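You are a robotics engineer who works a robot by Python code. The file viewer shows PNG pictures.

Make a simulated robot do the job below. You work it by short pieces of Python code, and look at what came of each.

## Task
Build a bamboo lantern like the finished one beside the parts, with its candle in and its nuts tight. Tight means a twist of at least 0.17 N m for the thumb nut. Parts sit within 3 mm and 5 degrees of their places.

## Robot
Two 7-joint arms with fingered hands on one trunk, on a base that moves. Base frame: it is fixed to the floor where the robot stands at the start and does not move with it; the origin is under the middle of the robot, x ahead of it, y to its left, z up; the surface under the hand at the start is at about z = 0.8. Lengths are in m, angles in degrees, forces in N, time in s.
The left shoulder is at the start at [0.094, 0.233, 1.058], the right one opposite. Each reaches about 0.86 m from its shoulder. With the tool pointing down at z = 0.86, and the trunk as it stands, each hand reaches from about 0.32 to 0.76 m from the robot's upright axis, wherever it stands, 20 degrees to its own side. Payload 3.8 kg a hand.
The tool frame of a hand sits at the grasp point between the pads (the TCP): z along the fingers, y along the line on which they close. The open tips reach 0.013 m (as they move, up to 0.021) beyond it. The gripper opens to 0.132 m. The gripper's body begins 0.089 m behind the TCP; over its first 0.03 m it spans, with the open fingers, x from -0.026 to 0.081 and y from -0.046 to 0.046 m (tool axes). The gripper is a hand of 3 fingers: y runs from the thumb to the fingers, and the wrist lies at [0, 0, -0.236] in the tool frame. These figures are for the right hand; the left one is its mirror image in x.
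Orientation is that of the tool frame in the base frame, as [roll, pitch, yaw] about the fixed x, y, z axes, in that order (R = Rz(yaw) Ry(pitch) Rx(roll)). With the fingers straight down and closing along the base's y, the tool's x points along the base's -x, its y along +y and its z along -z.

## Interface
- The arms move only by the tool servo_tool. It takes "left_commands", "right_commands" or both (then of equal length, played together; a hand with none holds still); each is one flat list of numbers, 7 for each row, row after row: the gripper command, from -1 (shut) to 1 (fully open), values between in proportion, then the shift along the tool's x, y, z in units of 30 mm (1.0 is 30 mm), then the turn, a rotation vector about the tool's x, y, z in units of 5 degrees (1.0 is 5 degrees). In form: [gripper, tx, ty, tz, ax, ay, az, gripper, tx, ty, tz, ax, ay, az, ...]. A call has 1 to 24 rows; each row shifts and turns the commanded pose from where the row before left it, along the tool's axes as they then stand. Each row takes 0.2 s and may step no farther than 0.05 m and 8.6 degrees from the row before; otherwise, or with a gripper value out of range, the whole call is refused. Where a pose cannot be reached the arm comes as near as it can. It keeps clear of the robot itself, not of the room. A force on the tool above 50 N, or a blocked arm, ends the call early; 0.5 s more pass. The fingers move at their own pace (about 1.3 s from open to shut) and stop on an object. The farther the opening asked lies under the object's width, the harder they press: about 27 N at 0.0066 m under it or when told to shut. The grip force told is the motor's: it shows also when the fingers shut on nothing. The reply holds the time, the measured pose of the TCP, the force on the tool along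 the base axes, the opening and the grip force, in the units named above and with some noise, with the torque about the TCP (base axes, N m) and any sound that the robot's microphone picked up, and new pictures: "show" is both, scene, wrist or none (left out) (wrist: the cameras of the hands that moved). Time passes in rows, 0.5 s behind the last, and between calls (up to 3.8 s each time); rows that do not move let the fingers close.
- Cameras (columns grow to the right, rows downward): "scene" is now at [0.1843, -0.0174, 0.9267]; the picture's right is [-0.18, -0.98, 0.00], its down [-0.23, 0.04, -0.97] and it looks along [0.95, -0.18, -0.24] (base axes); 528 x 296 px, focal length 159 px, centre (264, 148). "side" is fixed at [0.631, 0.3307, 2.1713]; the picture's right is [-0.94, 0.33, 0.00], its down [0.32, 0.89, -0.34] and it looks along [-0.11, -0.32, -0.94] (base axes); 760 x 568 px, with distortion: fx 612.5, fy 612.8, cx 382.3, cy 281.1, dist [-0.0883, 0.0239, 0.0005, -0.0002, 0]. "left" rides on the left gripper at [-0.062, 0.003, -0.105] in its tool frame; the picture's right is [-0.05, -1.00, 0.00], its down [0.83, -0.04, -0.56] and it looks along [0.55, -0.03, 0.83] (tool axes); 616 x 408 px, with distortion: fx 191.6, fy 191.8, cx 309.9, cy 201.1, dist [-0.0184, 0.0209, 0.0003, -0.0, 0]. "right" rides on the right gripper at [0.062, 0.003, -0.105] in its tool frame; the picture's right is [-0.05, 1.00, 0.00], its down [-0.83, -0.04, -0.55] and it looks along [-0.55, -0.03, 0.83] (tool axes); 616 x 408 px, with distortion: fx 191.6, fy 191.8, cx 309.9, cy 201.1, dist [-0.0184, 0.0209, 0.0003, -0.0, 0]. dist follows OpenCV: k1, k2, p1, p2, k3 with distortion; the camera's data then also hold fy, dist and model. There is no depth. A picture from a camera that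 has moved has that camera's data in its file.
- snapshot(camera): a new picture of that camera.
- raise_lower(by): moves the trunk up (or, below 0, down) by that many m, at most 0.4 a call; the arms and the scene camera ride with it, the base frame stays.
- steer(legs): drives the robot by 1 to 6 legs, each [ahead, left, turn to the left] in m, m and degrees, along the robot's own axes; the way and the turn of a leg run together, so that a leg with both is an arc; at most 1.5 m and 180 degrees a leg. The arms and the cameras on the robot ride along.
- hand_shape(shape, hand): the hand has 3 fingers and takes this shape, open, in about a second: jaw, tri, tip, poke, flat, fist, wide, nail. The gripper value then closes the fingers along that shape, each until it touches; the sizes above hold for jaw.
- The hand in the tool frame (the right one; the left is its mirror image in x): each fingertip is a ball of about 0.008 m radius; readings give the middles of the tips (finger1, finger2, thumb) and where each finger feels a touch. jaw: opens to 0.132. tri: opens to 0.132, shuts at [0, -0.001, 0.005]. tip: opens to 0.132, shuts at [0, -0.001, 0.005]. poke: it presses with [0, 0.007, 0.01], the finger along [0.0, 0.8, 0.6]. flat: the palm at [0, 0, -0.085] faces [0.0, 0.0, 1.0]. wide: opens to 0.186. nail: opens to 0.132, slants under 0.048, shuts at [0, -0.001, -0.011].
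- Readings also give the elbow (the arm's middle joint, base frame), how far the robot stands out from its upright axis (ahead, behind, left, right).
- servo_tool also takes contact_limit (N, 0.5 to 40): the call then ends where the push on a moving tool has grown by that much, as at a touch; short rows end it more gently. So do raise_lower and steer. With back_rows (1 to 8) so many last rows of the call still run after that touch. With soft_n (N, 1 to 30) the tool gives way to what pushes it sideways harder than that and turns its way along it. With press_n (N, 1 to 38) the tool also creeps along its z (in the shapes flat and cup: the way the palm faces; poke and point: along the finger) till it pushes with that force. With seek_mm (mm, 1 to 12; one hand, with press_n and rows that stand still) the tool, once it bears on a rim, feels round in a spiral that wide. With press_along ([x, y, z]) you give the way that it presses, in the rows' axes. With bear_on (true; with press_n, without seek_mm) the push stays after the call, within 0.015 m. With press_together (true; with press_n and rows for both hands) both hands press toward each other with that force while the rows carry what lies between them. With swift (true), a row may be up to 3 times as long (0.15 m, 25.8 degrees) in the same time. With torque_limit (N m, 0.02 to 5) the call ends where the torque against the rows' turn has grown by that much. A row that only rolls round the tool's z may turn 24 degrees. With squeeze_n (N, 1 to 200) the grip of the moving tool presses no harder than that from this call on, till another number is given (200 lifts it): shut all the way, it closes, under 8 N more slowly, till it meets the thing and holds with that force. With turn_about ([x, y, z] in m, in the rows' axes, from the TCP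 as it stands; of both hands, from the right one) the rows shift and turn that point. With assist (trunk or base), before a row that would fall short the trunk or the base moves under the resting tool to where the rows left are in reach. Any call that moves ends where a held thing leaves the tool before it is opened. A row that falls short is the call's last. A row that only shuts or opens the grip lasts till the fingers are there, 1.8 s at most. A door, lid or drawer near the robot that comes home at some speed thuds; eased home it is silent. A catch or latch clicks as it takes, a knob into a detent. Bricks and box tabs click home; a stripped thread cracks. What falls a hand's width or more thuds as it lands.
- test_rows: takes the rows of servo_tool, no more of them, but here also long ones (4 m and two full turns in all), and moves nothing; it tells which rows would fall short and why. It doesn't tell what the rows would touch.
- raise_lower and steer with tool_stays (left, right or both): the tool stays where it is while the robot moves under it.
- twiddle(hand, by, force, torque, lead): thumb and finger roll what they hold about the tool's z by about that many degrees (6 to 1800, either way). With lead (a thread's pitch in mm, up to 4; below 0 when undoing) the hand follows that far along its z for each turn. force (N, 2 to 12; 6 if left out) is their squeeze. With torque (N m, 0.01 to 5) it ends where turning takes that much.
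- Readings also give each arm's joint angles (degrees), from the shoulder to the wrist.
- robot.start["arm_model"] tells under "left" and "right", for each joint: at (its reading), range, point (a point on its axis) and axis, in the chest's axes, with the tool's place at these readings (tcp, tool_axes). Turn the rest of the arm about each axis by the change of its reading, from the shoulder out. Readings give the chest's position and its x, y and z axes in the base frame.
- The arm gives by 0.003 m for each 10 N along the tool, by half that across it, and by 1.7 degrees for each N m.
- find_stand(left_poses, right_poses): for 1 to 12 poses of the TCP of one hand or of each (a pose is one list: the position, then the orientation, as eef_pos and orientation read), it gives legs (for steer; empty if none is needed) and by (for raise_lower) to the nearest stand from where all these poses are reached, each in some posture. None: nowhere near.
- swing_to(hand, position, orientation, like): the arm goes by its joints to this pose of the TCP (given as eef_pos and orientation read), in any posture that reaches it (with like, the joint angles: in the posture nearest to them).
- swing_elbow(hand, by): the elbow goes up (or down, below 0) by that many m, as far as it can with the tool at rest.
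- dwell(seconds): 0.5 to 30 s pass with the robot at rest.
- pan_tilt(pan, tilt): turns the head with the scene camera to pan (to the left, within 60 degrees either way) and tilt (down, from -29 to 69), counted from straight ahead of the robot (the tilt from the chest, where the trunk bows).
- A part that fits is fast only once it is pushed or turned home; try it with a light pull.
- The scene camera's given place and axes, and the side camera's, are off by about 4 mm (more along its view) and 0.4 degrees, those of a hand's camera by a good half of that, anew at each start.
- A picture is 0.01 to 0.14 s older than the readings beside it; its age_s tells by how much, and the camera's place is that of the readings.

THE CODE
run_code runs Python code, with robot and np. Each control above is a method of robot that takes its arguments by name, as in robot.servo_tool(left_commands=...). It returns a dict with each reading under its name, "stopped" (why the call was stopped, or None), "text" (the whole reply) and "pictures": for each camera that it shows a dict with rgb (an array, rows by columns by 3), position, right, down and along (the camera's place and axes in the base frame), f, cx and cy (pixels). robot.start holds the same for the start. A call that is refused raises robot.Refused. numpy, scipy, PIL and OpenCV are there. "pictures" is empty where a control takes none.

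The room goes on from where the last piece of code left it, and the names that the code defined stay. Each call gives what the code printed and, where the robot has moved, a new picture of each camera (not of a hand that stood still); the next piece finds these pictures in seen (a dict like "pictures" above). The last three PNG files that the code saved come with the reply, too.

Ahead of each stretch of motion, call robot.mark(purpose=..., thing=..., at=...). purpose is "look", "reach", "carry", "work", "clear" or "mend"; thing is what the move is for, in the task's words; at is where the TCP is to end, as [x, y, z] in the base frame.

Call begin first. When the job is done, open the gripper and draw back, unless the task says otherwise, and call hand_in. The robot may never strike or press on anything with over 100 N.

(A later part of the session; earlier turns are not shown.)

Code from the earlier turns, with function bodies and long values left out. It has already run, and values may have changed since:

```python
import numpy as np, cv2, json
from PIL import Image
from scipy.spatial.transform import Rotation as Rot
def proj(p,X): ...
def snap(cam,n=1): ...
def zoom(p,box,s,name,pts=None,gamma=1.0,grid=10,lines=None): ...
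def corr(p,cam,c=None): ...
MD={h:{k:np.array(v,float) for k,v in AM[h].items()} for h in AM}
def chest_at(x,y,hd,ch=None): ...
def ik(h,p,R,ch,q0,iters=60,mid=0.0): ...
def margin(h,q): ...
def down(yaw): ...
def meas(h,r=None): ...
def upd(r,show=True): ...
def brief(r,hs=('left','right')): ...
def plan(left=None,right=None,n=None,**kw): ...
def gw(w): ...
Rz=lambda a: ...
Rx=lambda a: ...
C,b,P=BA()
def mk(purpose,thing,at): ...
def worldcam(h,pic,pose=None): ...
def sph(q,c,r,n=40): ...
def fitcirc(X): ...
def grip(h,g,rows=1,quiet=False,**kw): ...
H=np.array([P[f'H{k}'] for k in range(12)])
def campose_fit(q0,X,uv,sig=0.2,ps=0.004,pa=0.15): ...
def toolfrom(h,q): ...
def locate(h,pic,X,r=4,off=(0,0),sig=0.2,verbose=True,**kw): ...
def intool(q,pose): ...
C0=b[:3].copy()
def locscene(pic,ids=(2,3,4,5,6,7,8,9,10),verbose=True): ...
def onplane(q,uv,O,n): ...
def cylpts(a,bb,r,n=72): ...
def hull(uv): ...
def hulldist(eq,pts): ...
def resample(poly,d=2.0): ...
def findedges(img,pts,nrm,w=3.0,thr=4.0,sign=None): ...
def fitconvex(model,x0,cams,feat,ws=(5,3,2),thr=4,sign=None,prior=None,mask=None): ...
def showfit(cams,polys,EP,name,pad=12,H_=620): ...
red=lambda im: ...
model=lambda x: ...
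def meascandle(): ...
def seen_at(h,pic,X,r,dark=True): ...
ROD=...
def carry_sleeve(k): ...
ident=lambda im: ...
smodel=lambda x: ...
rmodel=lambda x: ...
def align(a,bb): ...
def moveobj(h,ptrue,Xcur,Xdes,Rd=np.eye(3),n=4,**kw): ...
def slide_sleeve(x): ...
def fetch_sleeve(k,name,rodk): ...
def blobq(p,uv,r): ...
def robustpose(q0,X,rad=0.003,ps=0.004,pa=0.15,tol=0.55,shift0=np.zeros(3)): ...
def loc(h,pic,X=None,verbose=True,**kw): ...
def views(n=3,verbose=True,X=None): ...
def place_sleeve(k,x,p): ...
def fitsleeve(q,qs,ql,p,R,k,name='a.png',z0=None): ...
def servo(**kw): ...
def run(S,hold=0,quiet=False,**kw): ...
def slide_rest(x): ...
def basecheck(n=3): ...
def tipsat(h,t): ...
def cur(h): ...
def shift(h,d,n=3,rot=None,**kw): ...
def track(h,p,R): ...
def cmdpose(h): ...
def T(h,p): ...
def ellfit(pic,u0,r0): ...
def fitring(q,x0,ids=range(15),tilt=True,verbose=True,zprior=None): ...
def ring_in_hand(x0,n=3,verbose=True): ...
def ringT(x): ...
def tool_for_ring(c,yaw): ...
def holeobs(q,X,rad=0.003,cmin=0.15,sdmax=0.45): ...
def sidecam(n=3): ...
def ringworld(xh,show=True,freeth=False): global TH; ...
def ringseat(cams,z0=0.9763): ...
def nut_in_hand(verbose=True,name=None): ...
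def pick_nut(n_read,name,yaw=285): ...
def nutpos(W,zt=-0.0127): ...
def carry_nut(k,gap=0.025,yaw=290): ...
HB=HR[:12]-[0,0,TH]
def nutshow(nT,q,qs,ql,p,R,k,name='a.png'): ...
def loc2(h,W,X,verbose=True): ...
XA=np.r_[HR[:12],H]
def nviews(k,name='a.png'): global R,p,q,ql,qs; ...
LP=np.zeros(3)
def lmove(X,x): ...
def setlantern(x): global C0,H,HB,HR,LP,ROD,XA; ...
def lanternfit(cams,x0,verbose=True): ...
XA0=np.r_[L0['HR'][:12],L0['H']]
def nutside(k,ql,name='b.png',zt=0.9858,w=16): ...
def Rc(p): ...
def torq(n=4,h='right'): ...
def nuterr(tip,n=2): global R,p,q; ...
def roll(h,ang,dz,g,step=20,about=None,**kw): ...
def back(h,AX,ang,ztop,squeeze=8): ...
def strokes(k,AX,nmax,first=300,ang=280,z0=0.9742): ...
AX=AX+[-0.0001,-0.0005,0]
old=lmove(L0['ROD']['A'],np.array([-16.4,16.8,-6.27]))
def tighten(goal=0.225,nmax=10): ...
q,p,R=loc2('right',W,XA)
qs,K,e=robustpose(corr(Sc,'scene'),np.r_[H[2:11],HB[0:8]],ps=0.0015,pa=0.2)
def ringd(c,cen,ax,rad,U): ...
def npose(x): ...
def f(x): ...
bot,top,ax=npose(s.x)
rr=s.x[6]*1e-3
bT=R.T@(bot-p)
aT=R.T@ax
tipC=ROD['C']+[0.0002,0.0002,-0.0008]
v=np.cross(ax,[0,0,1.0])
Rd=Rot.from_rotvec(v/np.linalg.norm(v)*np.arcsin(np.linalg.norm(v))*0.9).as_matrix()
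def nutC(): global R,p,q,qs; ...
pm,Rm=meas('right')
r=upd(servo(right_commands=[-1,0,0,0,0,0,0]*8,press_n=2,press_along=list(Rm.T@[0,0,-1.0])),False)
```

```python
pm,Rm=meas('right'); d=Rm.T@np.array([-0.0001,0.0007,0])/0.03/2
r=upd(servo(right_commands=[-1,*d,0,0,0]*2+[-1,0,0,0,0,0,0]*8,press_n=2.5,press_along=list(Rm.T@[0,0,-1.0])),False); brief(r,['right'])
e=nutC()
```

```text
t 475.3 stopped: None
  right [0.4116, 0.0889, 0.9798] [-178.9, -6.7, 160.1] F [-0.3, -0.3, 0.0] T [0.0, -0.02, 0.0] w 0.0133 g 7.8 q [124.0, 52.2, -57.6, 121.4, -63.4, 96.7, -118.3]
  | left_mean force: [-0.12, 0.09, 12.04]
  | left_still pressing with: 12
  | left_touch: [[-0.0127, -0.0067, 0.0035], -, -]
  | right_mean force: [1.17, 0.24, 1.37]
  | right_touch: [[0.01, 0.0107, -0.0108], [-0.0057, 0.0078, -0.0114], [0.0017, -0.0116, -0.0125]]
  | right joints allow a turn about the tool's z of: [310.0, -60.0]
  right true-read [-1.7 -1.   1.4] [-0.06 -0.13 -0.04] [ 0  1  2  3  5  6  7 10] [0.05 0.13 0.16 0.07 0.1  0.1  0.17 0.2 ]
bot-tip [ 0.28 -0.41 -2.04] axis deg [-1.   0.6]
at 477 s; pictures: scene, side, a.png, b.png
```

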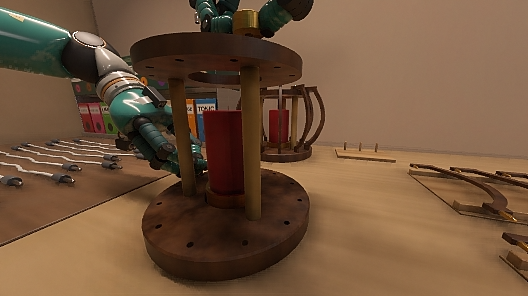

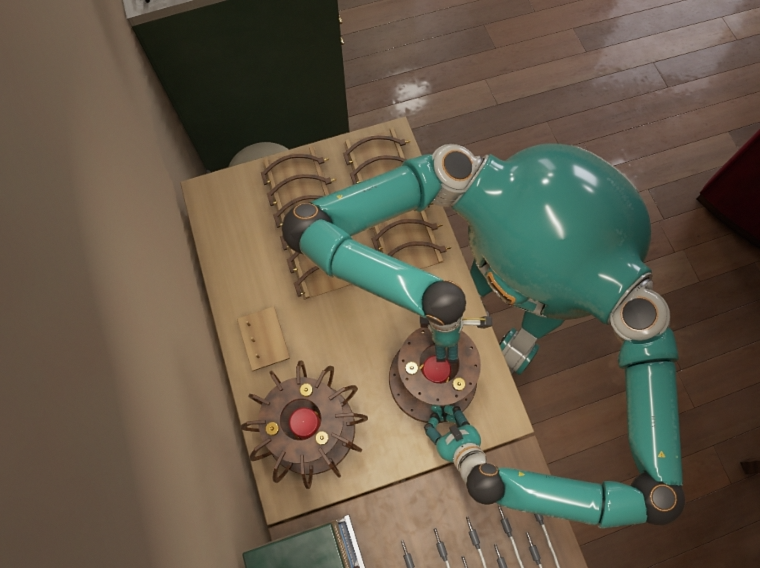

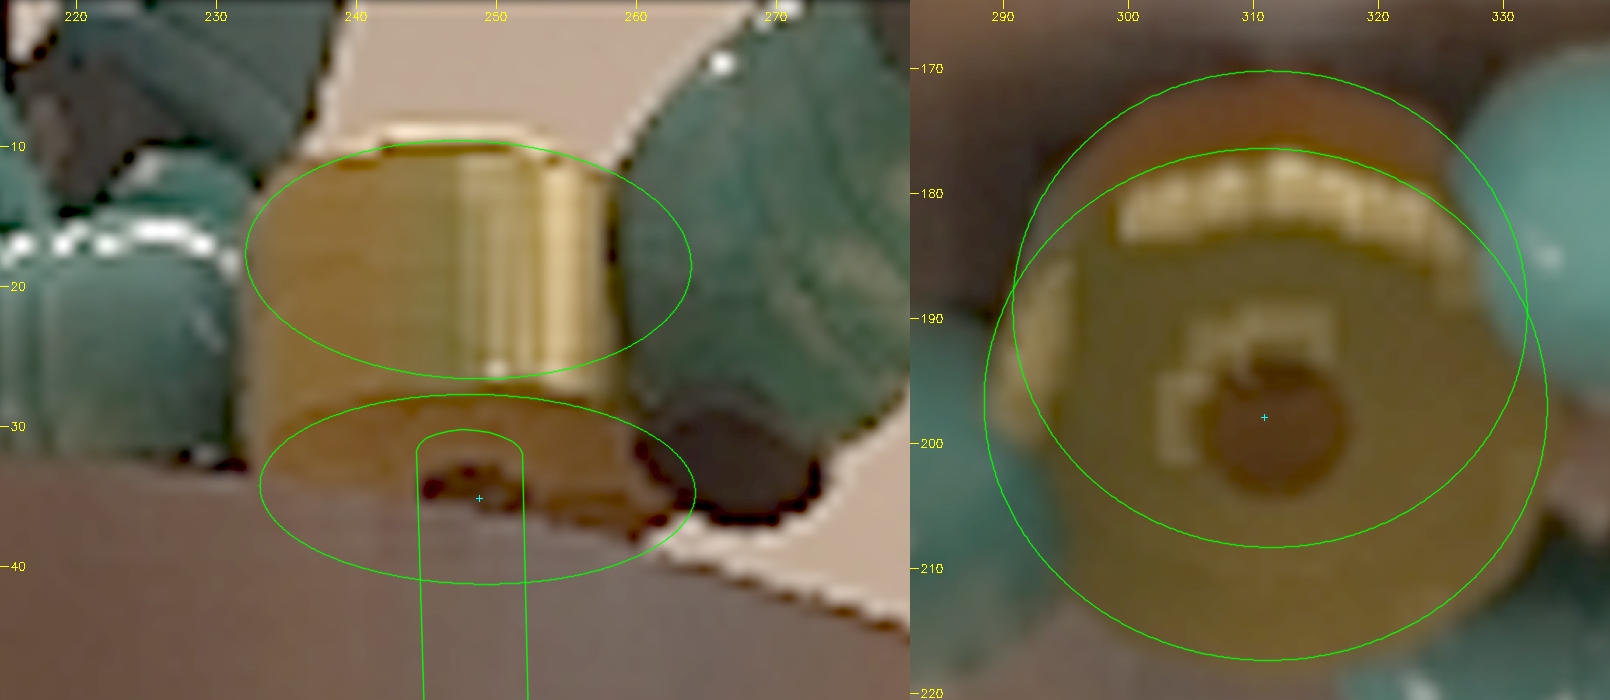

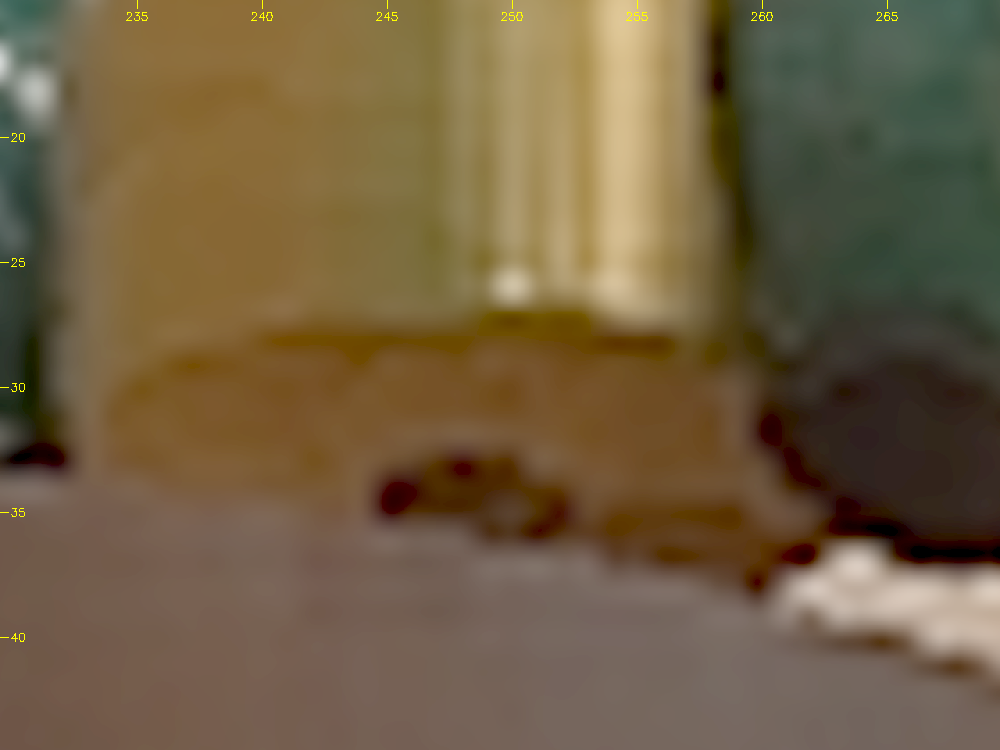

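```python
mk('work','third thumb nut (screw down and tighten)',T('right',np.r_[ROD['C'][:2],0.974]))
pm,Rm=meas('right')
r=upd(servo(right_commands=[-1,0,0,0,0,0,0]*12,press_n=3,press_along=list(Rm.T@[0,0,-1.0])),False); brief(r,['right'])
e=nutC()
```

```text
t 479.5 stopped: None
  right [0.4126, 0.0862, 0.974] [-178.9, -6.6, 160.1] F [2.1, 1.3, -0.1] T [0.01, 0.03, -0.01] w 0.0131 g 8.0 q [123.3, 52.2, -57.9, 122.0, -64.2, 96.3, -118.1]
  | left_mean force: [-0.29, 0.06, 12.32]
  | left_still pressing with: 12
  | left_touch: [[-0.0125, -0.0066, 0.0041], -, -]
  | right_mean force: [1.56, 1.1, 0.58]
  | right_touch: [[0.0101, 0.0111, -0.0108], [-0.0062, 0.0079, -0.0102], [0.0015, -0.0108, -0.0119]]
  | right joints allow a turn about the tool's z of: [310.0, -60.0]
  right true-read [-2.7  1.6  1.2] [-0.05 -0.08 -0.06] [ 0  1  2  3  5  6  7 10] [0.07 0.07 0.15 0.05 0.06 0.08 0.13 0.12]
bot-tip [ 0.31 -0.48 -8.04] axis deg [-1.1  0.6]
at 481 s; pictures: scene, right, side, a.png, b.png
```

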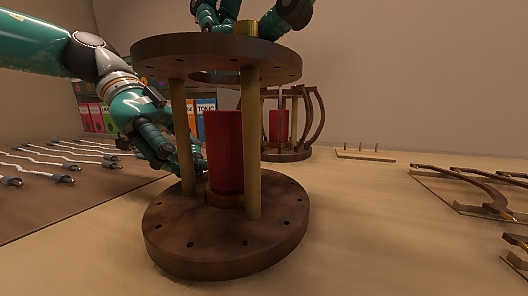

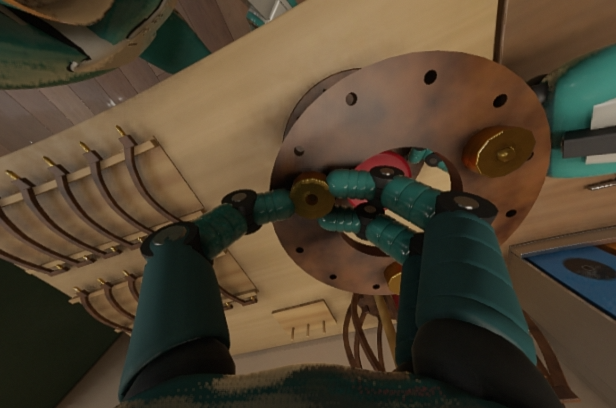

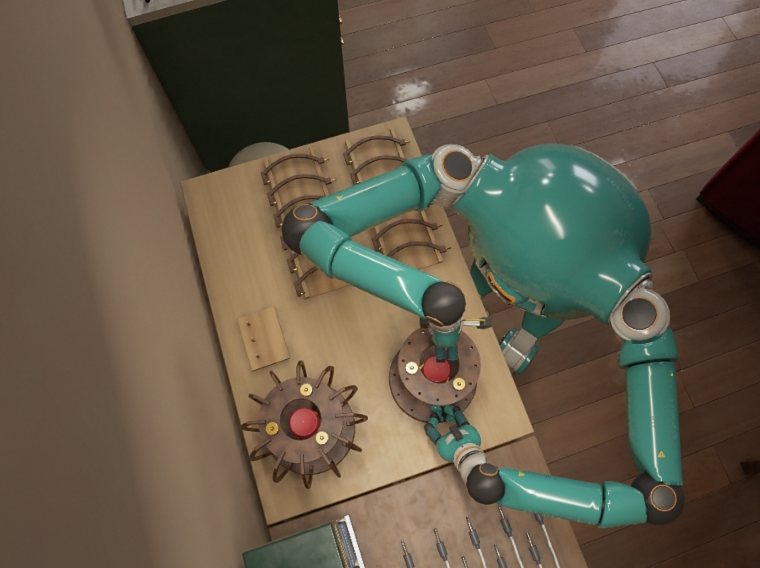

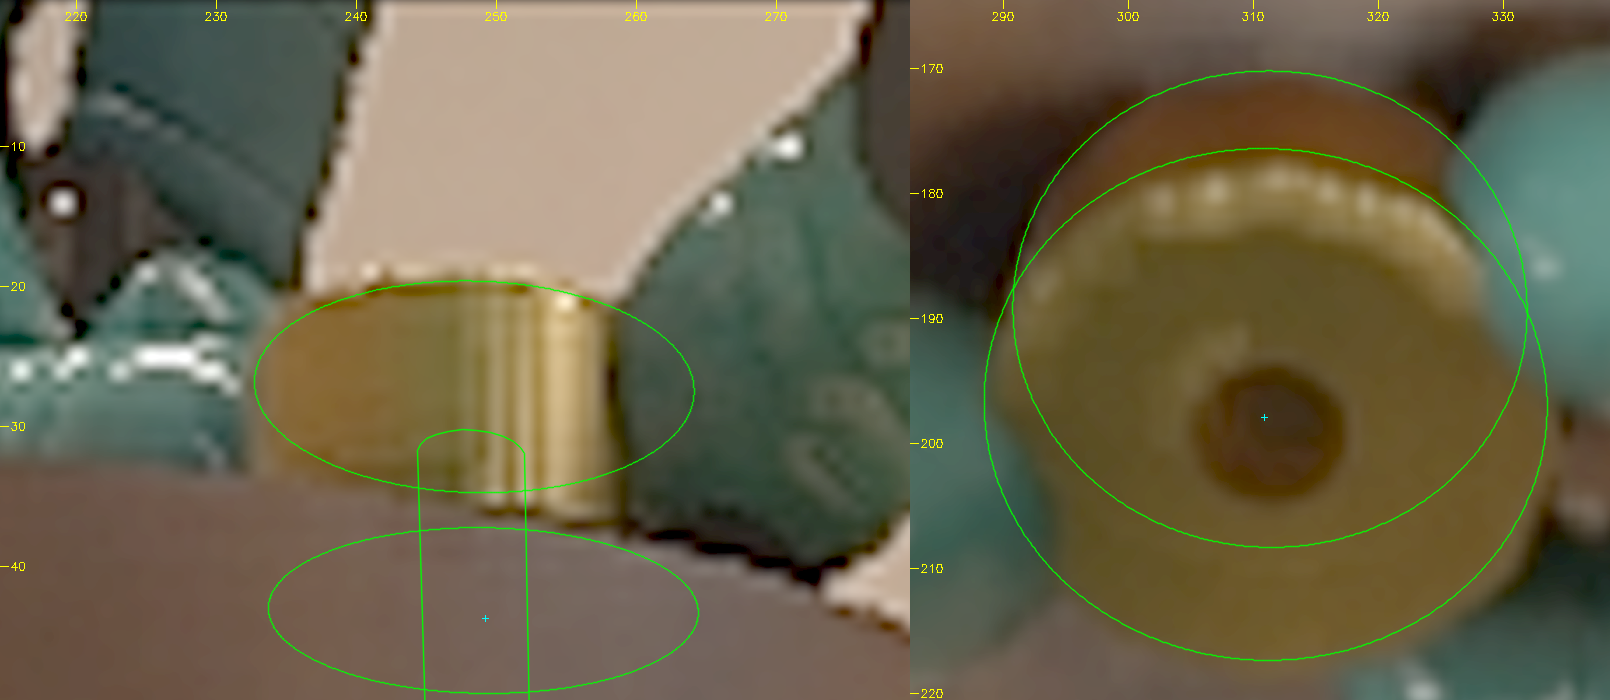

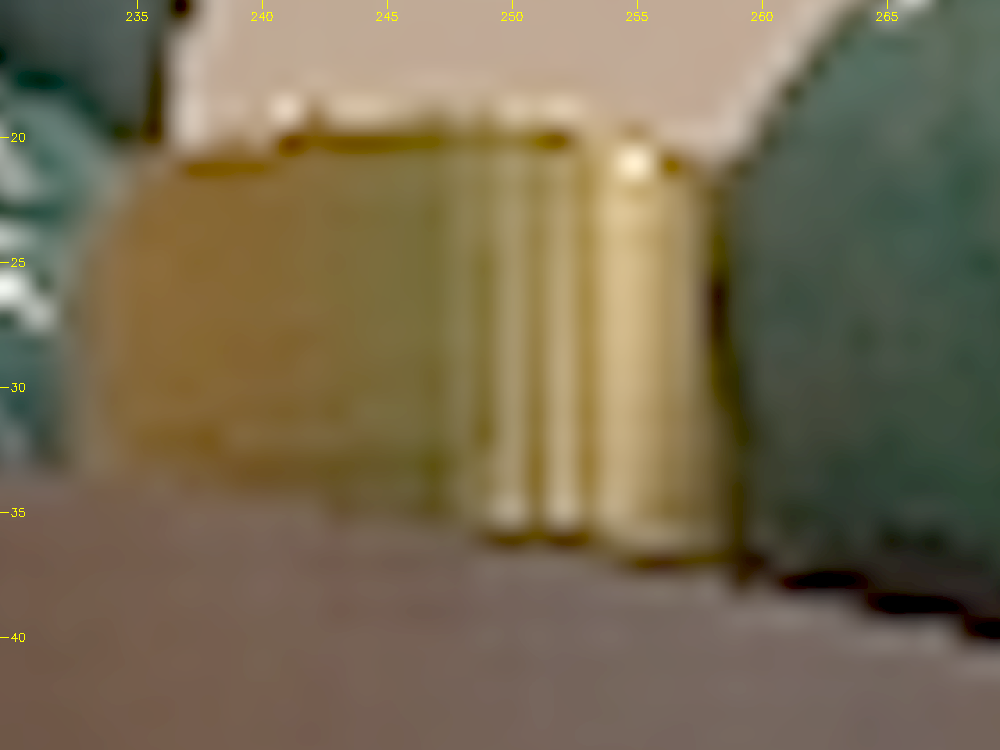

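```python
pc,Rcm,_=cur('right'); a1=pc+Rcm@(bT+[0.0009,0.0012,0])+[0.0003,0.0002,0]; a2=tipC+(AX-old-[0.0002,0.0004,0]); print(a1,a2,pc)
AXC=0.5*(a1+a2)
g=gw(0.025); r=grip('right',g,1,quiet=True)
r=run(plan(right=[(np.r_[AXC[:2],0.9752],down(170),g)],step=0.01,ang=6),quiet=True)
r=grip('right',-1,1,quiet=True,squeeze_n=8)
r=upd(servo(right_commands=[-1,0,0,0,0,0,0]*3,press_n=3),False); brief(r,['right'])
pc,Rcm,_=cur('right'); print(pc)
assert np.linalg.norm(r['right_ft_force'][:2])<4 and r['right_gripper_width']>0.012
r=roll('right',280,-0.0006,-1,about=pc,torque_limit=0.1)
e=nuterr(tipC); zoom(q,(270,160,350,240),10,'a.png',proj(q,[tipC]),0.6,10)
x=lanternfit([(corr(snap('side',2),'side'),XA0)],LP)
```

```text
[0.4095 0.0898 0.9801] [0.4083 0.0897 0.9724] [0.4117 0.0879 0.9748]
t 488.4 stopped: None
  right [0.4094, 0.0901, 0.9738] [179.9, 0.1, 169.9] F [-1.8, -0.3, 3.3] T [0.04, 0.0, 0.0] w 0.0164 g 8.4 q [125.9, 48.2, -58.8, 123.0, -67.4, 100.0, -123.0]
  | left_mean force: [0.68, -0.05, 11.67]
  | left_still pressing with: 12
  | left_touch: [[-0.0127, -0.0067, 0.004], -, -]
  | right_mean force: [-1.64, -0.65, 1.02]
  | right_touch: [[0.0067, 0.0092, -0.0058], [-0.0069, 0.0088, -0.0055], [0.0011, -0.0133, -0.0117]]
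  | right joints allow a turn about the tool's z of: [310.0, -50.0]
[0.4095 0.0899 0.9717]
t 492.0 stopped: None
  right [0.4092, 0.0891, 0.9729] [-180.0, 0.3, -110.2] F [0.1, -2.4, 0.3] T [0.02, 0.01, 0.02] w 0.0161 g 8.1 q [153.5, 55.0, -91.5, 123.7, -56.3, 76.3, 144.5]
  | left_still pressing with: 12
  | left_touch: [[-0.0131, -0.0062, 0.0036], -, -]
  | right_touch: [[0.0065, 0.0109, -0.0101], [-0.0081, 0.0085, -0.0112], [0.0012, -0.011, -0.0123]]
  | right joints allow a turn about the tool's z of: [30.0, -330.0]
  right true-read [-1.5 -1.1  0.8] [-0.19  0.26  0.08] [ 0  1  4  5  9 10 18 19 20 21 22] [0.28 0.56 0.23 0.67 0.64 0.41 0.17 0.31 0.21 0.34 0.36]
nut bottom - rod tip [ 0.06 -2.88 -9.99]
lantern [-22.6   18.25 -10.44] [13] med res 0.11
at 493 s; pictures: scene, right, side, a.png
```

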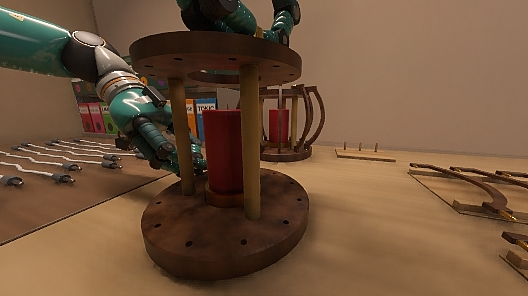

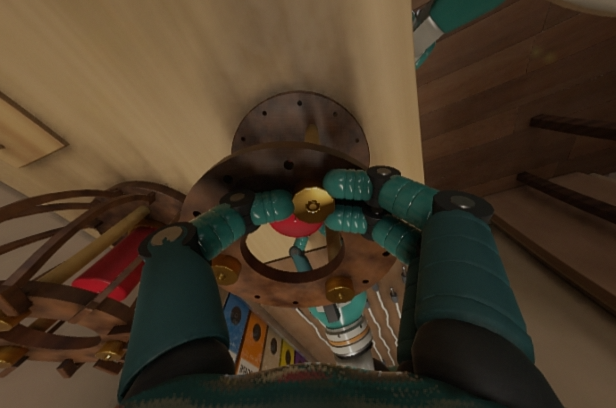

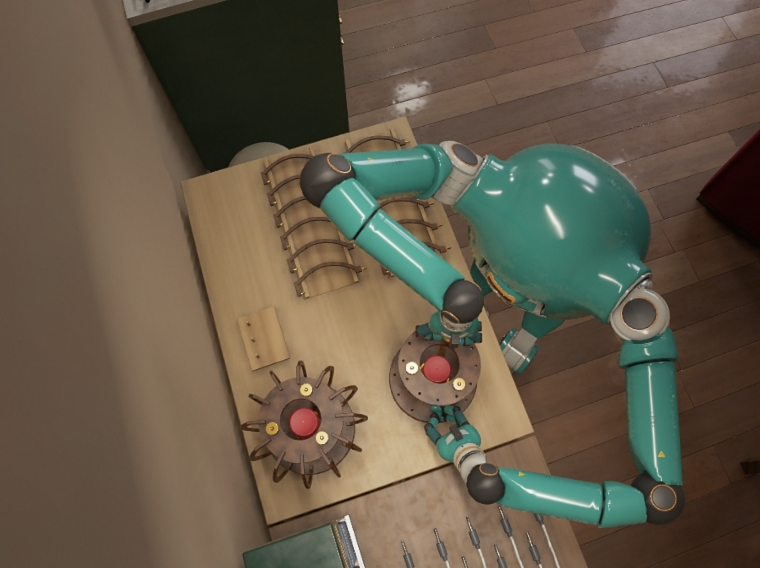

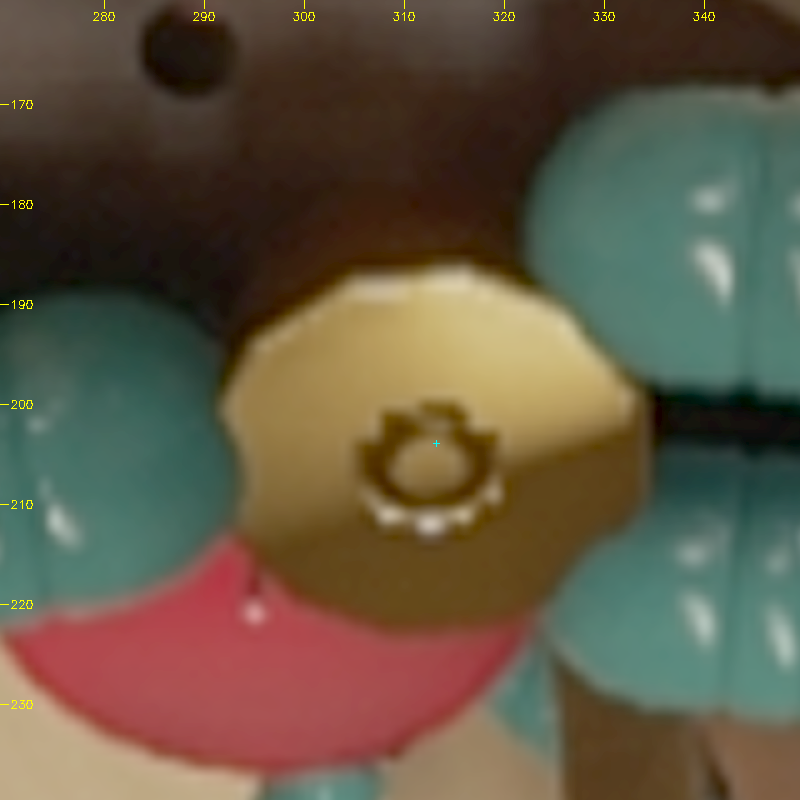

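```python
AXC=np.array([0.4092,0.0895,0.973])
r=strokes('C',AXC,4,first=280,z0=0.9735)
e=nuterr(tipC); zoom(q,(270,160,350,240),10,'a.png',proj(q,[tipC]),0.6,10)
```

```text
open F [-0.3, 0.3, 0.5] gripped F [0.7, -0.3, 1.0] T [0.04, 0.0, -0.01] w 0.0149
0 505.0 None [0.4088, 0.091, 0.974] [179.9, -0.1, -110.1] F [-0.1, 0.2, 3.0] T [-0.05, 0.07, 0.04] w 0.0148 j7 143.5 left 12
lantern [-22.6   18.02 -10.58] [13] med res 0.14
  open F [0.9, 0.9, -0.3] gripped F [-0.7, 0.8, 0.0] T [0.02, -0.02, -0.01] w 0.0168
1 514.5 None [0.4076, 0.0894, 0.9738] [179.9, 0.3, -110.3] F [-0.9, -0.1, 2.5] T [0.01, 0.05, 0.04] w 0.0157 j7 144.6 left 12
lantern [-22.32  17.89 -10.8 ] [13] med res 0.1
  open F [0.3, -0.6, 0.4] gripped F [0.5, -1.5, 0.1] T [0.04, -0.01, 0.01] w 0.018
2 524.4 None [0.4087, 0.0901, 0.9736] [179.9, -0.1, -110.1] F [2.3, 1.7, 2.0] T [0.01, 0.03, 0.04] w 0.0156 j7 144.2 left 12
lantern [-22.16  17.81 -10.91] [14] med res 0.12
  open F [0.4, -0.4, 0.5] gripped F [0.3, -0.6, 0.0] T [0.04, -0.03, 0.01] w 0.0174
3 534.1 None [0.4099, 0.09, 0.9736] [179.9, 0.0, -110.2] F [-0.3, 0.0, 2.8] T [-0.02, 0.04, 0.02] w 0.0155 j7 144.4 left 12
lantern [-21.82  17.79 -10.94] [14] med res 0.11
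  right true-read [-2.6 -1.5 -0.2] [-0.2   0.27  0.8 ] [ 0  1  4  5  6  9 10 18 19 20 21 22] [0.15 0.54 0.37 0.33 0.65 0.61 0.36 0.13 0.63 0.33 0.48 0.44]
nut bottom - rod tip [ -0.3   -2.37 -10.3 ]
at 535 s; pictures: scene, side, a.png
```

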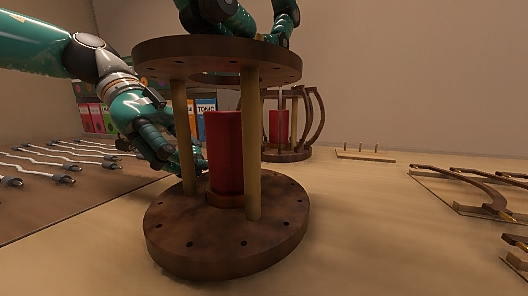

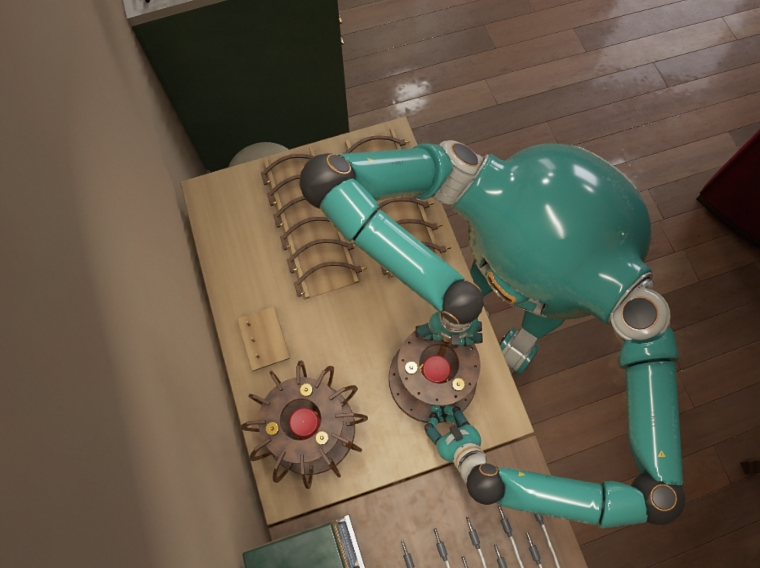

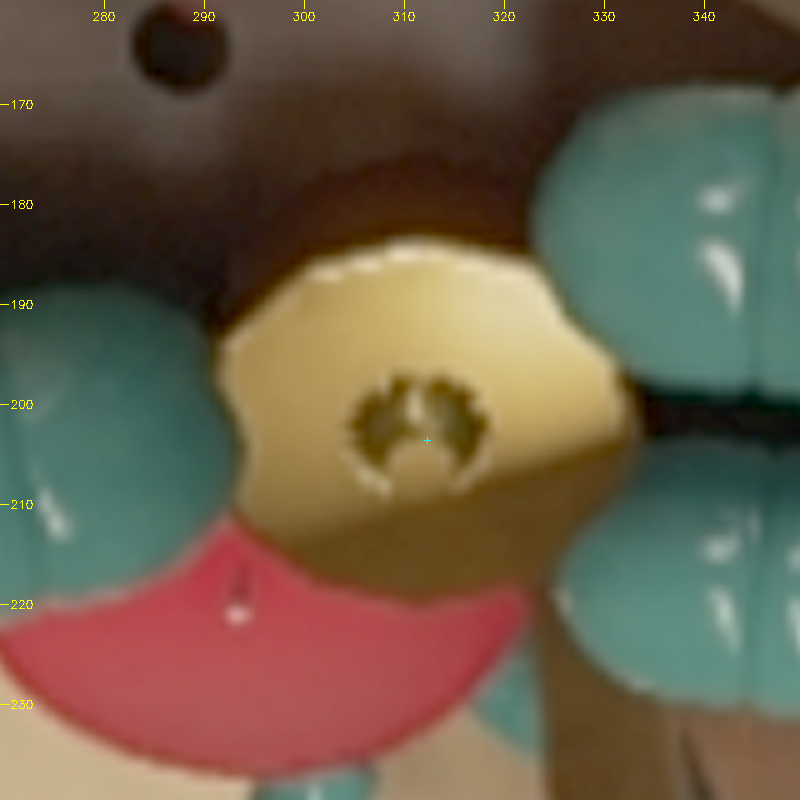

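```python
x=lanternfit([(corr(snap('side',3),'side'),XA0)],LP); setlantern(x)
r=back('right',AXC,280,0.9732,squeeze=16)
r=roll('right',280,-0.0005,-1,step=12.5,about=AXC,torque_limit=0.09)
x=lanternfit([(corr(snap('side',2),'side'),XA0)],LP)
zoom(snap('right',2),(270,160,350,240),8,'a.png',None,0.6,10)
```

```text
lantern [-21.8   17.77 -10.95] [14] med res 0.1
  open F [0.4, -0.3, 0.0] gripped F [-1.1, -1.5, 0.2] T [0.03, -0.02, 0.0] w 0.0171
t 544.9 stopped: stopped in row 7 (right hand): the torque grew by the amount asked; the commanded pose is now the measured one
  right [0.4109, 0.091, 0.974] [179.7, -0.2, 100.2] F [-1.0, 1.0, -0.5] T [0.0, -0.01, -0.08] w 0.0153 g 16.4 q [131.9, 51.0, -66.5, 123.3, -65.5, 93.7, -56.0]
  | left_still pressing with: 12
  | left_touch: [[-0.0141, -0.0098, 0.0056], -, -]
  | right_touch: [[0.0071, 0.0088, -0.0048], [-0.0074, 0.0109, -0.007], [-0.002, -0.012, -0.0089]]
  | right joints allow a turn about the tool's z of: [240.0, -120.0]
  | stopped in row 7 (right hand): the torque grew by the amount asked; the commanded pose is now the measured one
lantern [-21.61  17.64 -10.99] [15] med res 0.13
at 546 s; pictures: scene, right, side, a.png
```

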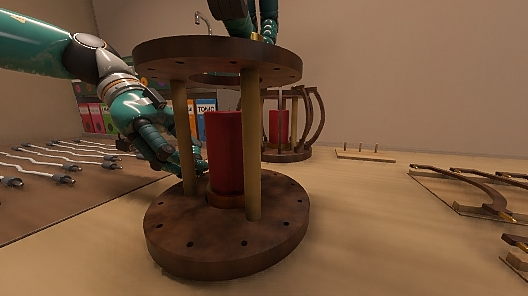

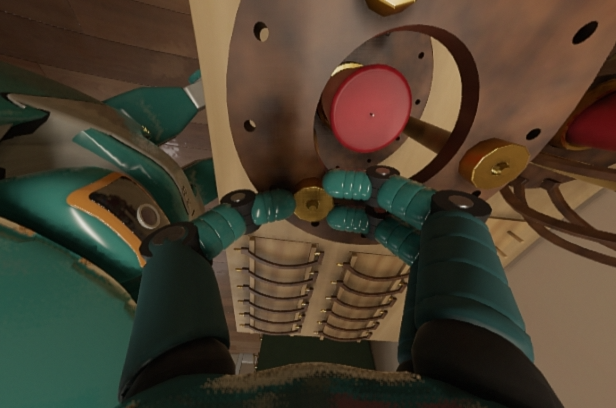

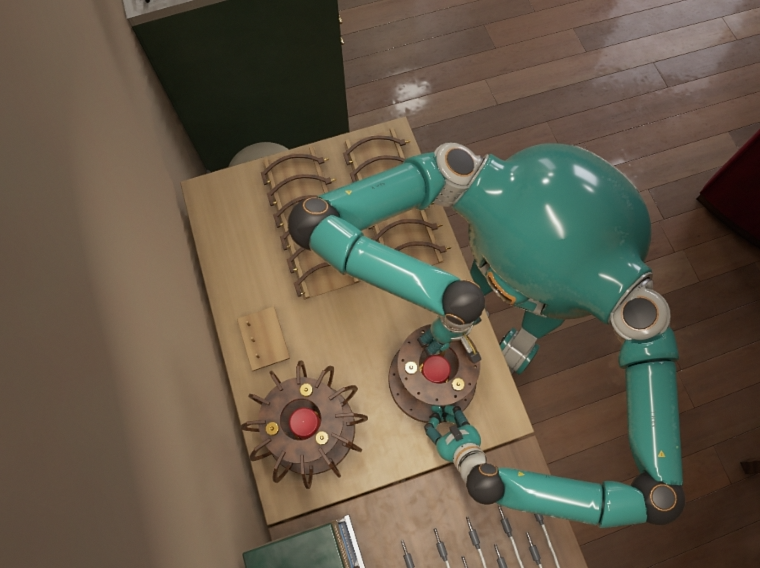

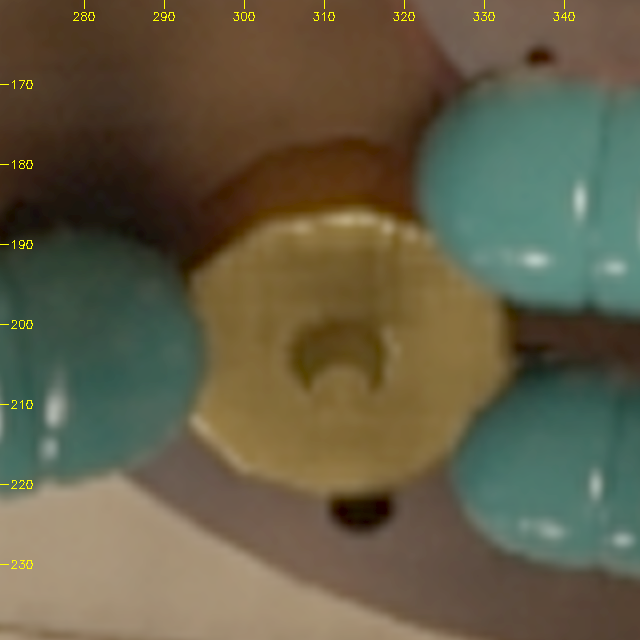

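```python
r=upd(servo(right_commands=[-1,0,0,0,0,0,0.4]*6,squeeze_n=20),False); brief(r,['right'])
r=tighten(goal=0.235,nmax=8)
```

```text
t 549.4 stopped: None
  right [0.4103, 0.0913, 0.9731] [179.8, 0.0, 88.5] F [1.1, 1.6, 0.1] T [-0.04, -0.03, 0.15] w 0.0145 g 20.0 q [133.0, 51.1, -67.8, 123.0, -65.0, 92.9, -44.9]
  | left_still pressing with: 12
  | left_touch: [[-0.0153, -0.0099, 0.0046], -, -]
  | right_touch: [[0.0077, 0.0084, -0.0048], [-0.0082, 0.0111, -0.0059], [-0.0029, -0.0121, -0.0078]]
  | right joints allow a turn about the tool's z of: [230.0, -130.0]
0 10 None yaw 78.9 F [2.1, 1.6, 0.7] T [-0.01, -0.02, 0.16] g 19.8 w 0.0141 lantern [ 0.2 -0.1 -0.1] []
1 10 None yaw 68.7 F [1.9, 2.1, 0.7] T [-0.05, -0.05, 0.18] g 20.0 w 0.014 lantern [ 0.1 -0.2 -0.2] []
2 6 None yaw 62.8 F [2.2, 1.3, -0.2] T [0.0, -0.06, 0.18] g 19.9 w 0.0147 lantern [ 0.2 -0.2 -0.2] []
3 6 None yaw 56.7 F [3.4, 2.6, 0.6] T [-0.01, -0.04, 0.19] g 19.9 w 0.0148 lantern [ 0.  -0.4 -0.3] []
4 6 None yaw 50.8 F [4.1, 2.4, 0.1] T [-0.04, -0.05, 0.22] g 20.2 w 0.0148 lantern [-0.1 -0.4 -0.4] []
5 6 None yaw 45.2 F [4.6, 3.3, -0.5] T [-0.04, -0.06, 0.26] g 20.1 w 0.0145 lantern [-0.2 -0.4 -0.5] []
at 560 s; pictures: scene, right, side, a.png
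```

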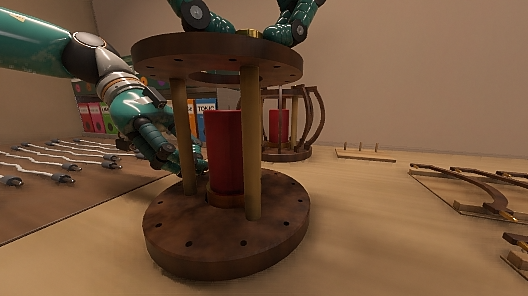

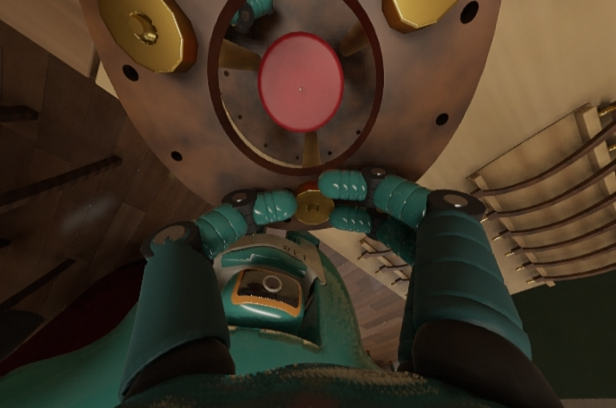

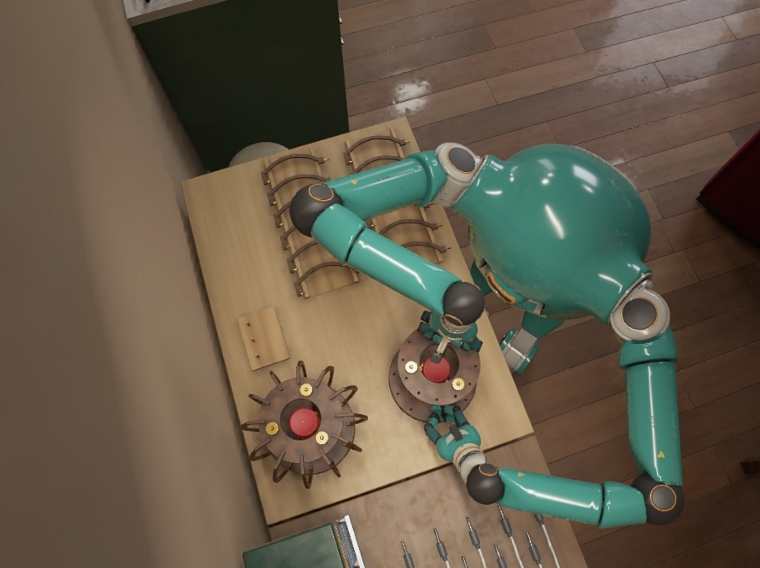

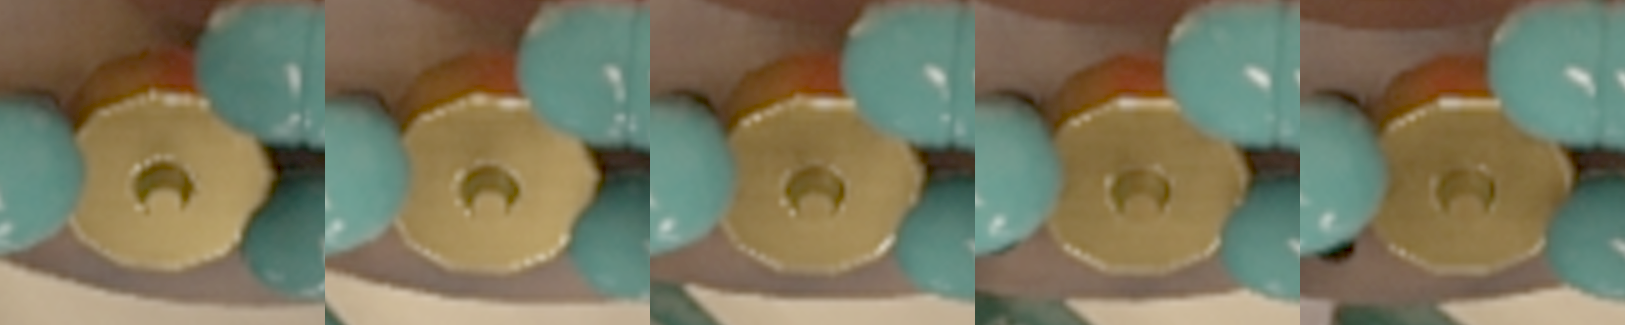

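```python
print(MD['right']['range'].T,MD['left']['range'].T)
def Rplace(phi):
    c,s=np.cos(np.radians(phi)),np.sin(np.radians(phi)); return np.array([[0,0,1.0],[c,s,0],[-s,c,0]]).T
def pplace(phi,dz=0): return np.r_[C0[:2]+0.1228*np.array([np.cos(np.radians(phi)),np.sin(np.radians(phi))]),0.9055+dz]
APX={k[1:]:P[k]+Rz(-2.3 if k[1]=='N' else -1.0)@[0.097,-0.037,0.004] for k in P if k[:2] in('tN','tF')}
qR=np.array([110.7,60,-80.6,86.9,-80.4,85.0,0]); qL=np.array([128.8,60,-71,100,-60,97,0.])
for st in [(0.0,-0.05,0),(0.03,-0.10,0),(0.0,-0.10,-8),(0.03,-0.15,5),(0.02,-0.06,-12),(-0.03,-0.12,0)]:
    ch=chest_at(*st); print('stance',st)
    out=[]
    for k in ['N0','N5','F0','F5']:
        qq,e,pts=ik('right',APX[k],down(0),ch,qR,80,0.2); out.append('%s e%.3f m%.0f el%.0f j7 %.0f'%(k,e,margin('right',qq),qq[3],qq[6]))
    print('   ',out)
    for phi in (-25,-40,-55):
        qq,e,pts=ik('right',pplace(phi),Rplace(phi),ch,qR,120,0.2); print('    place',phi,'e%.3f m%.0f'%(e,margin('right',qq)),qq.round(0),'elbow',pts[3].round(2),'wrist',pts[5].round(2))
    qq,e,pts=ik('left',np.r_[C0[:2],0.97],down(-80),ch,qL,80,0.2); print('    left e%.3f m%.0f'%(e,margin('left',qq)),qq.round(0),pts[3].round(2))
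```

```text
[[ -66.  -23. -147.    2. -164. -115. -172.]
 [ 170.  147.  147.  144.  164.  115.  172.]] [[ -66.  -23. -147.    2. -164. -115. -172.]
 [ 170.  147.  147.  144.  164.  115.  172.]]
stance (0.0, -0.05, 0)
    ['N0 e0.000 m12 el132 j7 -2', 'N5 e0.000 m22 el122 j7 -65', 'F0 e0.000 m34 el83 j7 -39', 'F5 e0.000 m32 el69 j7 -80']
    place -25 e0.000 m39 [  63.   27.  -34.  105. -122.   25. -103.] elbow [ 0.29 -0.36  0.8 ] wrist [ 0.45 -0.13  0.91]
    place -40 e0.000 m14 [  45.    3.  -18.  118. -150.   43. -106.] elbow [ 0.18 -0.26  0.73] wrist [ 0.39 -0.13  0.91]
    place -55 e0.030 m0 [ 163.   -5. -147.  126. -164.   94.   92.] elbow [ 0.29 -0.07  1.21] wrist [ 0.3  -0.07  0.91]
    left e0.000 m21 [133.  77. -79. 115. -66.  94.  78.] [0.31 0.4  1.17]
stance (0.03, -0.1, 0)
    ['N0 e0.000 m10 el134 j7 10', 'N5 e0.000 m10 el134 j7 -54', 'F0 e0.000 m34 el88 j7 -29', 'F5 e0.000 m33 el85 j7 -68']
    place -25 e0.000 m30 [  59.   13.  -31.  106. -134.   33. -104.] elbow [ 0.29 -0.35  0.77] wrist [ 0.45 -0.13  0.91]
    place -40 e0.000 m4 [  43.   -6.  -24.  117. -160.   44. -107.] elbow [ 0.19 -0.27  0.73] wrist [ 0.39 -0.13  0.91]
    place -55 e0.000 m0 [ 167.  -11. -147.  123. -164.   92.   97.] elbow [ 0.29 -0.09  1.2 ] wrist [ 0.32 -0.1   0.91]
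    left e0.000 m19 [129.  88. -75. 122. -65.  96.  75.] [0.29 0.39 1.16]
stance (0.0, -0.1, -8)
    ['N0 e0.000 m24 el120 j7 -1', 'N5 e0.000 m21 el123 j7 -51', 'F0 e0.000 m33 el67 j7 -41', 'F5 e0.000 m32 el65 j7 -74']
    place -25 e0.000 m39 [  75.   16.  -45.   92. -123.   20. -103.] elbow [ 0.3  -0.38  0.83] wrist [ 0.45 -0.13  0.91]
    place -40 e0.000 m9 [  53.   -5.  -28.  105. -155.   38. -104.] elbow [ 0.18 -0.29  0.75] wrist [ 0.39 -0.13  0.91]
    place -55 e0.017 m0 [ 170.  -19. -147.  113. -164.   81.  101.] elbow [ 0.23 -0.1   1.19] wrist [ 0.31 -0.1   0.9 ]
    left e0.000 m17 [123.  97. -70. 122. -66.  98.  73.] [0.29 0.38 1.15]
stance (0.03, -0.15, 5)
    ['N0 e0.000 m12 el132 j7 18', 'N5 e0.000 m3 el141 j7 -44', 'F0 e0.000 m34 el90 j7 -23', 'F5 e0.000 m34 el94 j7 -59']
    place -25 e0.000 m22 [  58.    7.  -27.  104. -142.   35. -104.] elbow [ 0.3  -0.34  0.76] wrist [ 0.45 -0.13  0.91]
    place -40 e0.000 m0 [  39.  -19.  -19.  114. -164.   44. -119.] elbow [ 0.16 -0.24  0.75] wrist [ 0.39 -0.13  0.91]
    place -55 e0.000 m0 [ 159.   -2. -139.  120. -164.   93.   81.] elbow [ 0.34 -0.16  1.2 ] wrist [ 0.32 -0.1   0.91]
    left e0.000 m19 [129.  87. -77. 117. -67.  96.  65.] [0.25 0.36 1.16]
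stance (0.02, -0.06, -12)
    ['N0 e0.000 m20 el124 j7 -4', 'N5 e0.000 m24 el120 j7 -59', 'F0 e0.000 m33 el71 j7 -43', 'F5 e0.000 m31 el61 j7 -80']
    place -25 e0.000 m43 [  75.   20.  -48.   97. -119.   18. -103.] elbow [ 0.29 -0.38  0.83] wrist [ 0.45 -0.13  0.91]
    place -40 e0.000 m13 [  52.   -1.  -30.  110. -151.   39. -104.] elbow [ 0.18 -0.28  0.74] wrist [ 0.39 -0.13  0.91]
    place -55 e0.021 m0 [ 170.  -22. -147.  116. -164.   90.  102.] elbow [ 0.24 -0.06  1.18] wrist [ 0.31 -0.09  0.89]
    left e0.000 m15 [122.  99. -66. 129. -63.  98.  83.] [0.33 0.4  1.15]
stance (-0.03, -0.12, 0)
    ['N0 e0.000 m24 el120 j7 0', 'N5 e0.000 m20 el124 j7 -50', 'F0 e0.000 m33 el67 j7 -40', 'F5 e0.000 m32 el68 j7 -72']
    place -25 e0.000 m39 [  72.   19.  -38.   91. -125.   21. -103.] elbow [ 0.29 -0.37  0.82] wrist [ 0.45 -0.13  0.91]
    place -40 e0.000 m7 [  53.   -4.  -21.  104. -157.   38. -105.] elbow [ 0.18 -0.29  0.75] wrist [ 0.39 -0.13  0.91]
    place -55 e0.017 m0 [ 163.   -8. -147.  112. -164.   82.   90.] elbow [ 0.25 -0.13  1.2 ] wrist [ 0.31 -0.09  0.91]
    left e0.000 m19 [130.  84. -80. 109. -69.  96.  64.] [0.25 0.36 1.16]
at 560 s; pictures: none, as the robot has not moved
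```

```python
def manifold(h,p,R,ch,n=60,seed=0):
    rg=np.random.default_rng(seed); lo,hi=MD[h]['range'].T; out=[]
    for i in range(n):
        q0=lo+(hi-lo)*rg.random(7); q0[0]=rg.uniform(50,160); q0[1]=rg.uniform(10,100); q0[2]=rg.uniform(-130,-20); q0[3]=100
        qq,e,pts=ik(h,p,R,ch,q0,40)
        if e<5e-4: out.append((qq,pts[3],margin(h,qq)))
    return out
for st in [(0.0,-0.08,0)]:
    ch=chest_at(*st)
    for phi in (-10,-25,-40,-55):
        o=manifold('right',pplace(phi),Rplace(phi),ch,150); o=[x for x in o if x[1][2]>0.88 and x[2]>5]; o.sort(key=lambda x:(np.sign(x[0][5]),x[1][2]))
        print('phi',phi); last=None
        for qq,el,m in o:
            if last is None or abs(el[2]-last)>0.035: print('   ',qq.round(0),el.round(2),'m%.0f'%m); last=el[2]
```

```text
phi -10
    [ 83.  31. -52.  85. 126. -19.  23.] [ 0.36 -0.37  0.88] m38
    [  97.   38.  -74.   86. -157.  -13.  -39.] [ 0.39 -0.39  0.96] m7
    [ 105.   39.  -87.   86. -125.  -19.  -63.] [ 0.4  -0.38  1.  ] m39
    [ 114.   39. -100.   86. -106.  -28.  -74.] [ 0.41 -0.37  1.04] m47
    [ 129.   33. -124.   86.  -87.  -45.  -77.] [ 0.41 -0.32  1.1 ] m23
    [ 138.   23. -142.   85.  -74.  -60.  -74.] [ 0.4  -0.26  1.14] m5
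    [  82.   30.  -51.   85.  -55.   19. -156.] [ 0.36 -0.37  0.88] m16
    [ 92.  36. -67.  86.  -5.  13. 164.] [ 0.39 -0.39  0.93] m8
    [ 99.  39. -78.  86.  35.  15. 131.] [ 0.4  -0.39  0.97] m41
    [106.  39. -89.  86.  59.  21. 113.] [ 0.41 -0.38  1.  ] m58
    [ 119.   37. -108.   86.   81.   33.  104.] [ 0.41 -0.35  1.06] m39
    [ 129.   32. -125.   86.   94.   46.  103.] [ 0.41 -0.31  1.11] m22
phi -25
    [ 80.  37. -57. 103.   7. -12. 143.] [ 0.35 -0.41  0.88] m29
    [  94.   43.  -76.  103.  -42.  -18. -155.] [ 0.38 -0.42  0.95] m17
    [ 102.   45.  -86.  104.  -52.  -24. -139.] [ 0.39 -0.41  0.99] m33
    [ 111.   44.  -99.  104.  -56.  -32. -127.] [ 0.4  -0.4   1.03] m40
    [ 122.   42. -112.  103.  -57.  -41. -116.] [ 0.41 -0.37  1.08] m35
    [ 135.   33. -131.  103.  -54.  -55. -103.] [ 0.41 -0.31  1.14] m16
    [ 89.  42. -69. 103. 149.  15.   9.] [ 0.37 -0.42  0.93] m15
    [ 97.  44. -80. 104. 133.  20.  32.] [ 0.39 -0.42  0.97] m31
    [106.  45. -92. 104. 126.  28.  47.] [ 0.4  -0.41  1.01] m38
    [ 116.   43. -105.  103.  123.   36.   58.] [ 0.41 -0.39  1.06] m41
    [ 129.   38. -122.  103.  124.   48.   70.] [ 0.41 -0.35  1.11] m25
phi -40
    [  97.   45.  -84.  117.  -30.  -47. -166.] [ 0.39 -0.42  0.97] m6
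    [ 111.   44. -100.  116.  -33.  -54. -150.] [ 0.4  -0.4   1.03] m22
    [ 120.   42. -111.  116.  -33.  -59. -140.] [ 0.41 -0.37  1.07] m28
    [ 128.   38. -120.  116.  -33.  -65. -131.] [ 0.41 -0.35  1.11] m27
    [ 143.   25. -138.  115.  -29.  -75. -112.] [ 0.39 -0.26  1.17] m9
    [ 85.  42. -70. 116. 156.  41.  -3.] [ 0.36 -0.43  0.91] m8
    [ 94.  44. -80. 117. 152.  45.  10.] [ 0.38 -0.42  0.95] m12
    [104.  45. -92. 117. 148.  50.  22.] [ 0.4  -0.41  1.  ] m16
    [ 113.   44. -103.  116.  147.   55.   32.] [ 0.41 -0.39  1.04] m17
    [ 122.   41. -113.  116.  147.   61.   42.] [ 0.41 -0.37  1.08] m17
    [ 130.   36. -123.  116.  147.   66.   51.] [ 0.41 -0.34  1.12] m17
phi -55
    [ 110.   38. -100.  124.  -23.  -80. -160.] [ 0.41 -0.37  1.02] m12
    [ 118.   36. -108.  124.  -21.  -83. -152.] [ 0.41 -0.35  1.05] m20
    [ 126.   33. -116.  124.  -18.  -87. -142.] [ 0.41 -0.32  1.09] m20
    [ 137.   26. -127.  124.  -13.  -90. -129.] [ 0.4  -0.27  1.14] m20
    [ 146.   18. -135.  123.   -6.  -92. -116.] [ 0.38 -0.22  1.18] m12
    [ 82.  36. -72. 124. 153.  67.  -8.] [ 0.36 -0.4   0.88] m11
    [ 91.  38. -81. 124. 154.  72.   2.] [ 0.38 -0.4   0.93] m10
    [ 99.  39. -89. 124. 155.  75.  10.] [ 0.4  -0.39  0.96] m9
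    [107.  38. -97. 124. 156.  79.  17.] [ 0.41 -0.37  1.  ] m8
    [ 117.   36. -107.  124.  159.   83.   28.] [ 0.41 -0.35  1.05] m5
at 560 s; pictures: none, as the robot has not moved
```

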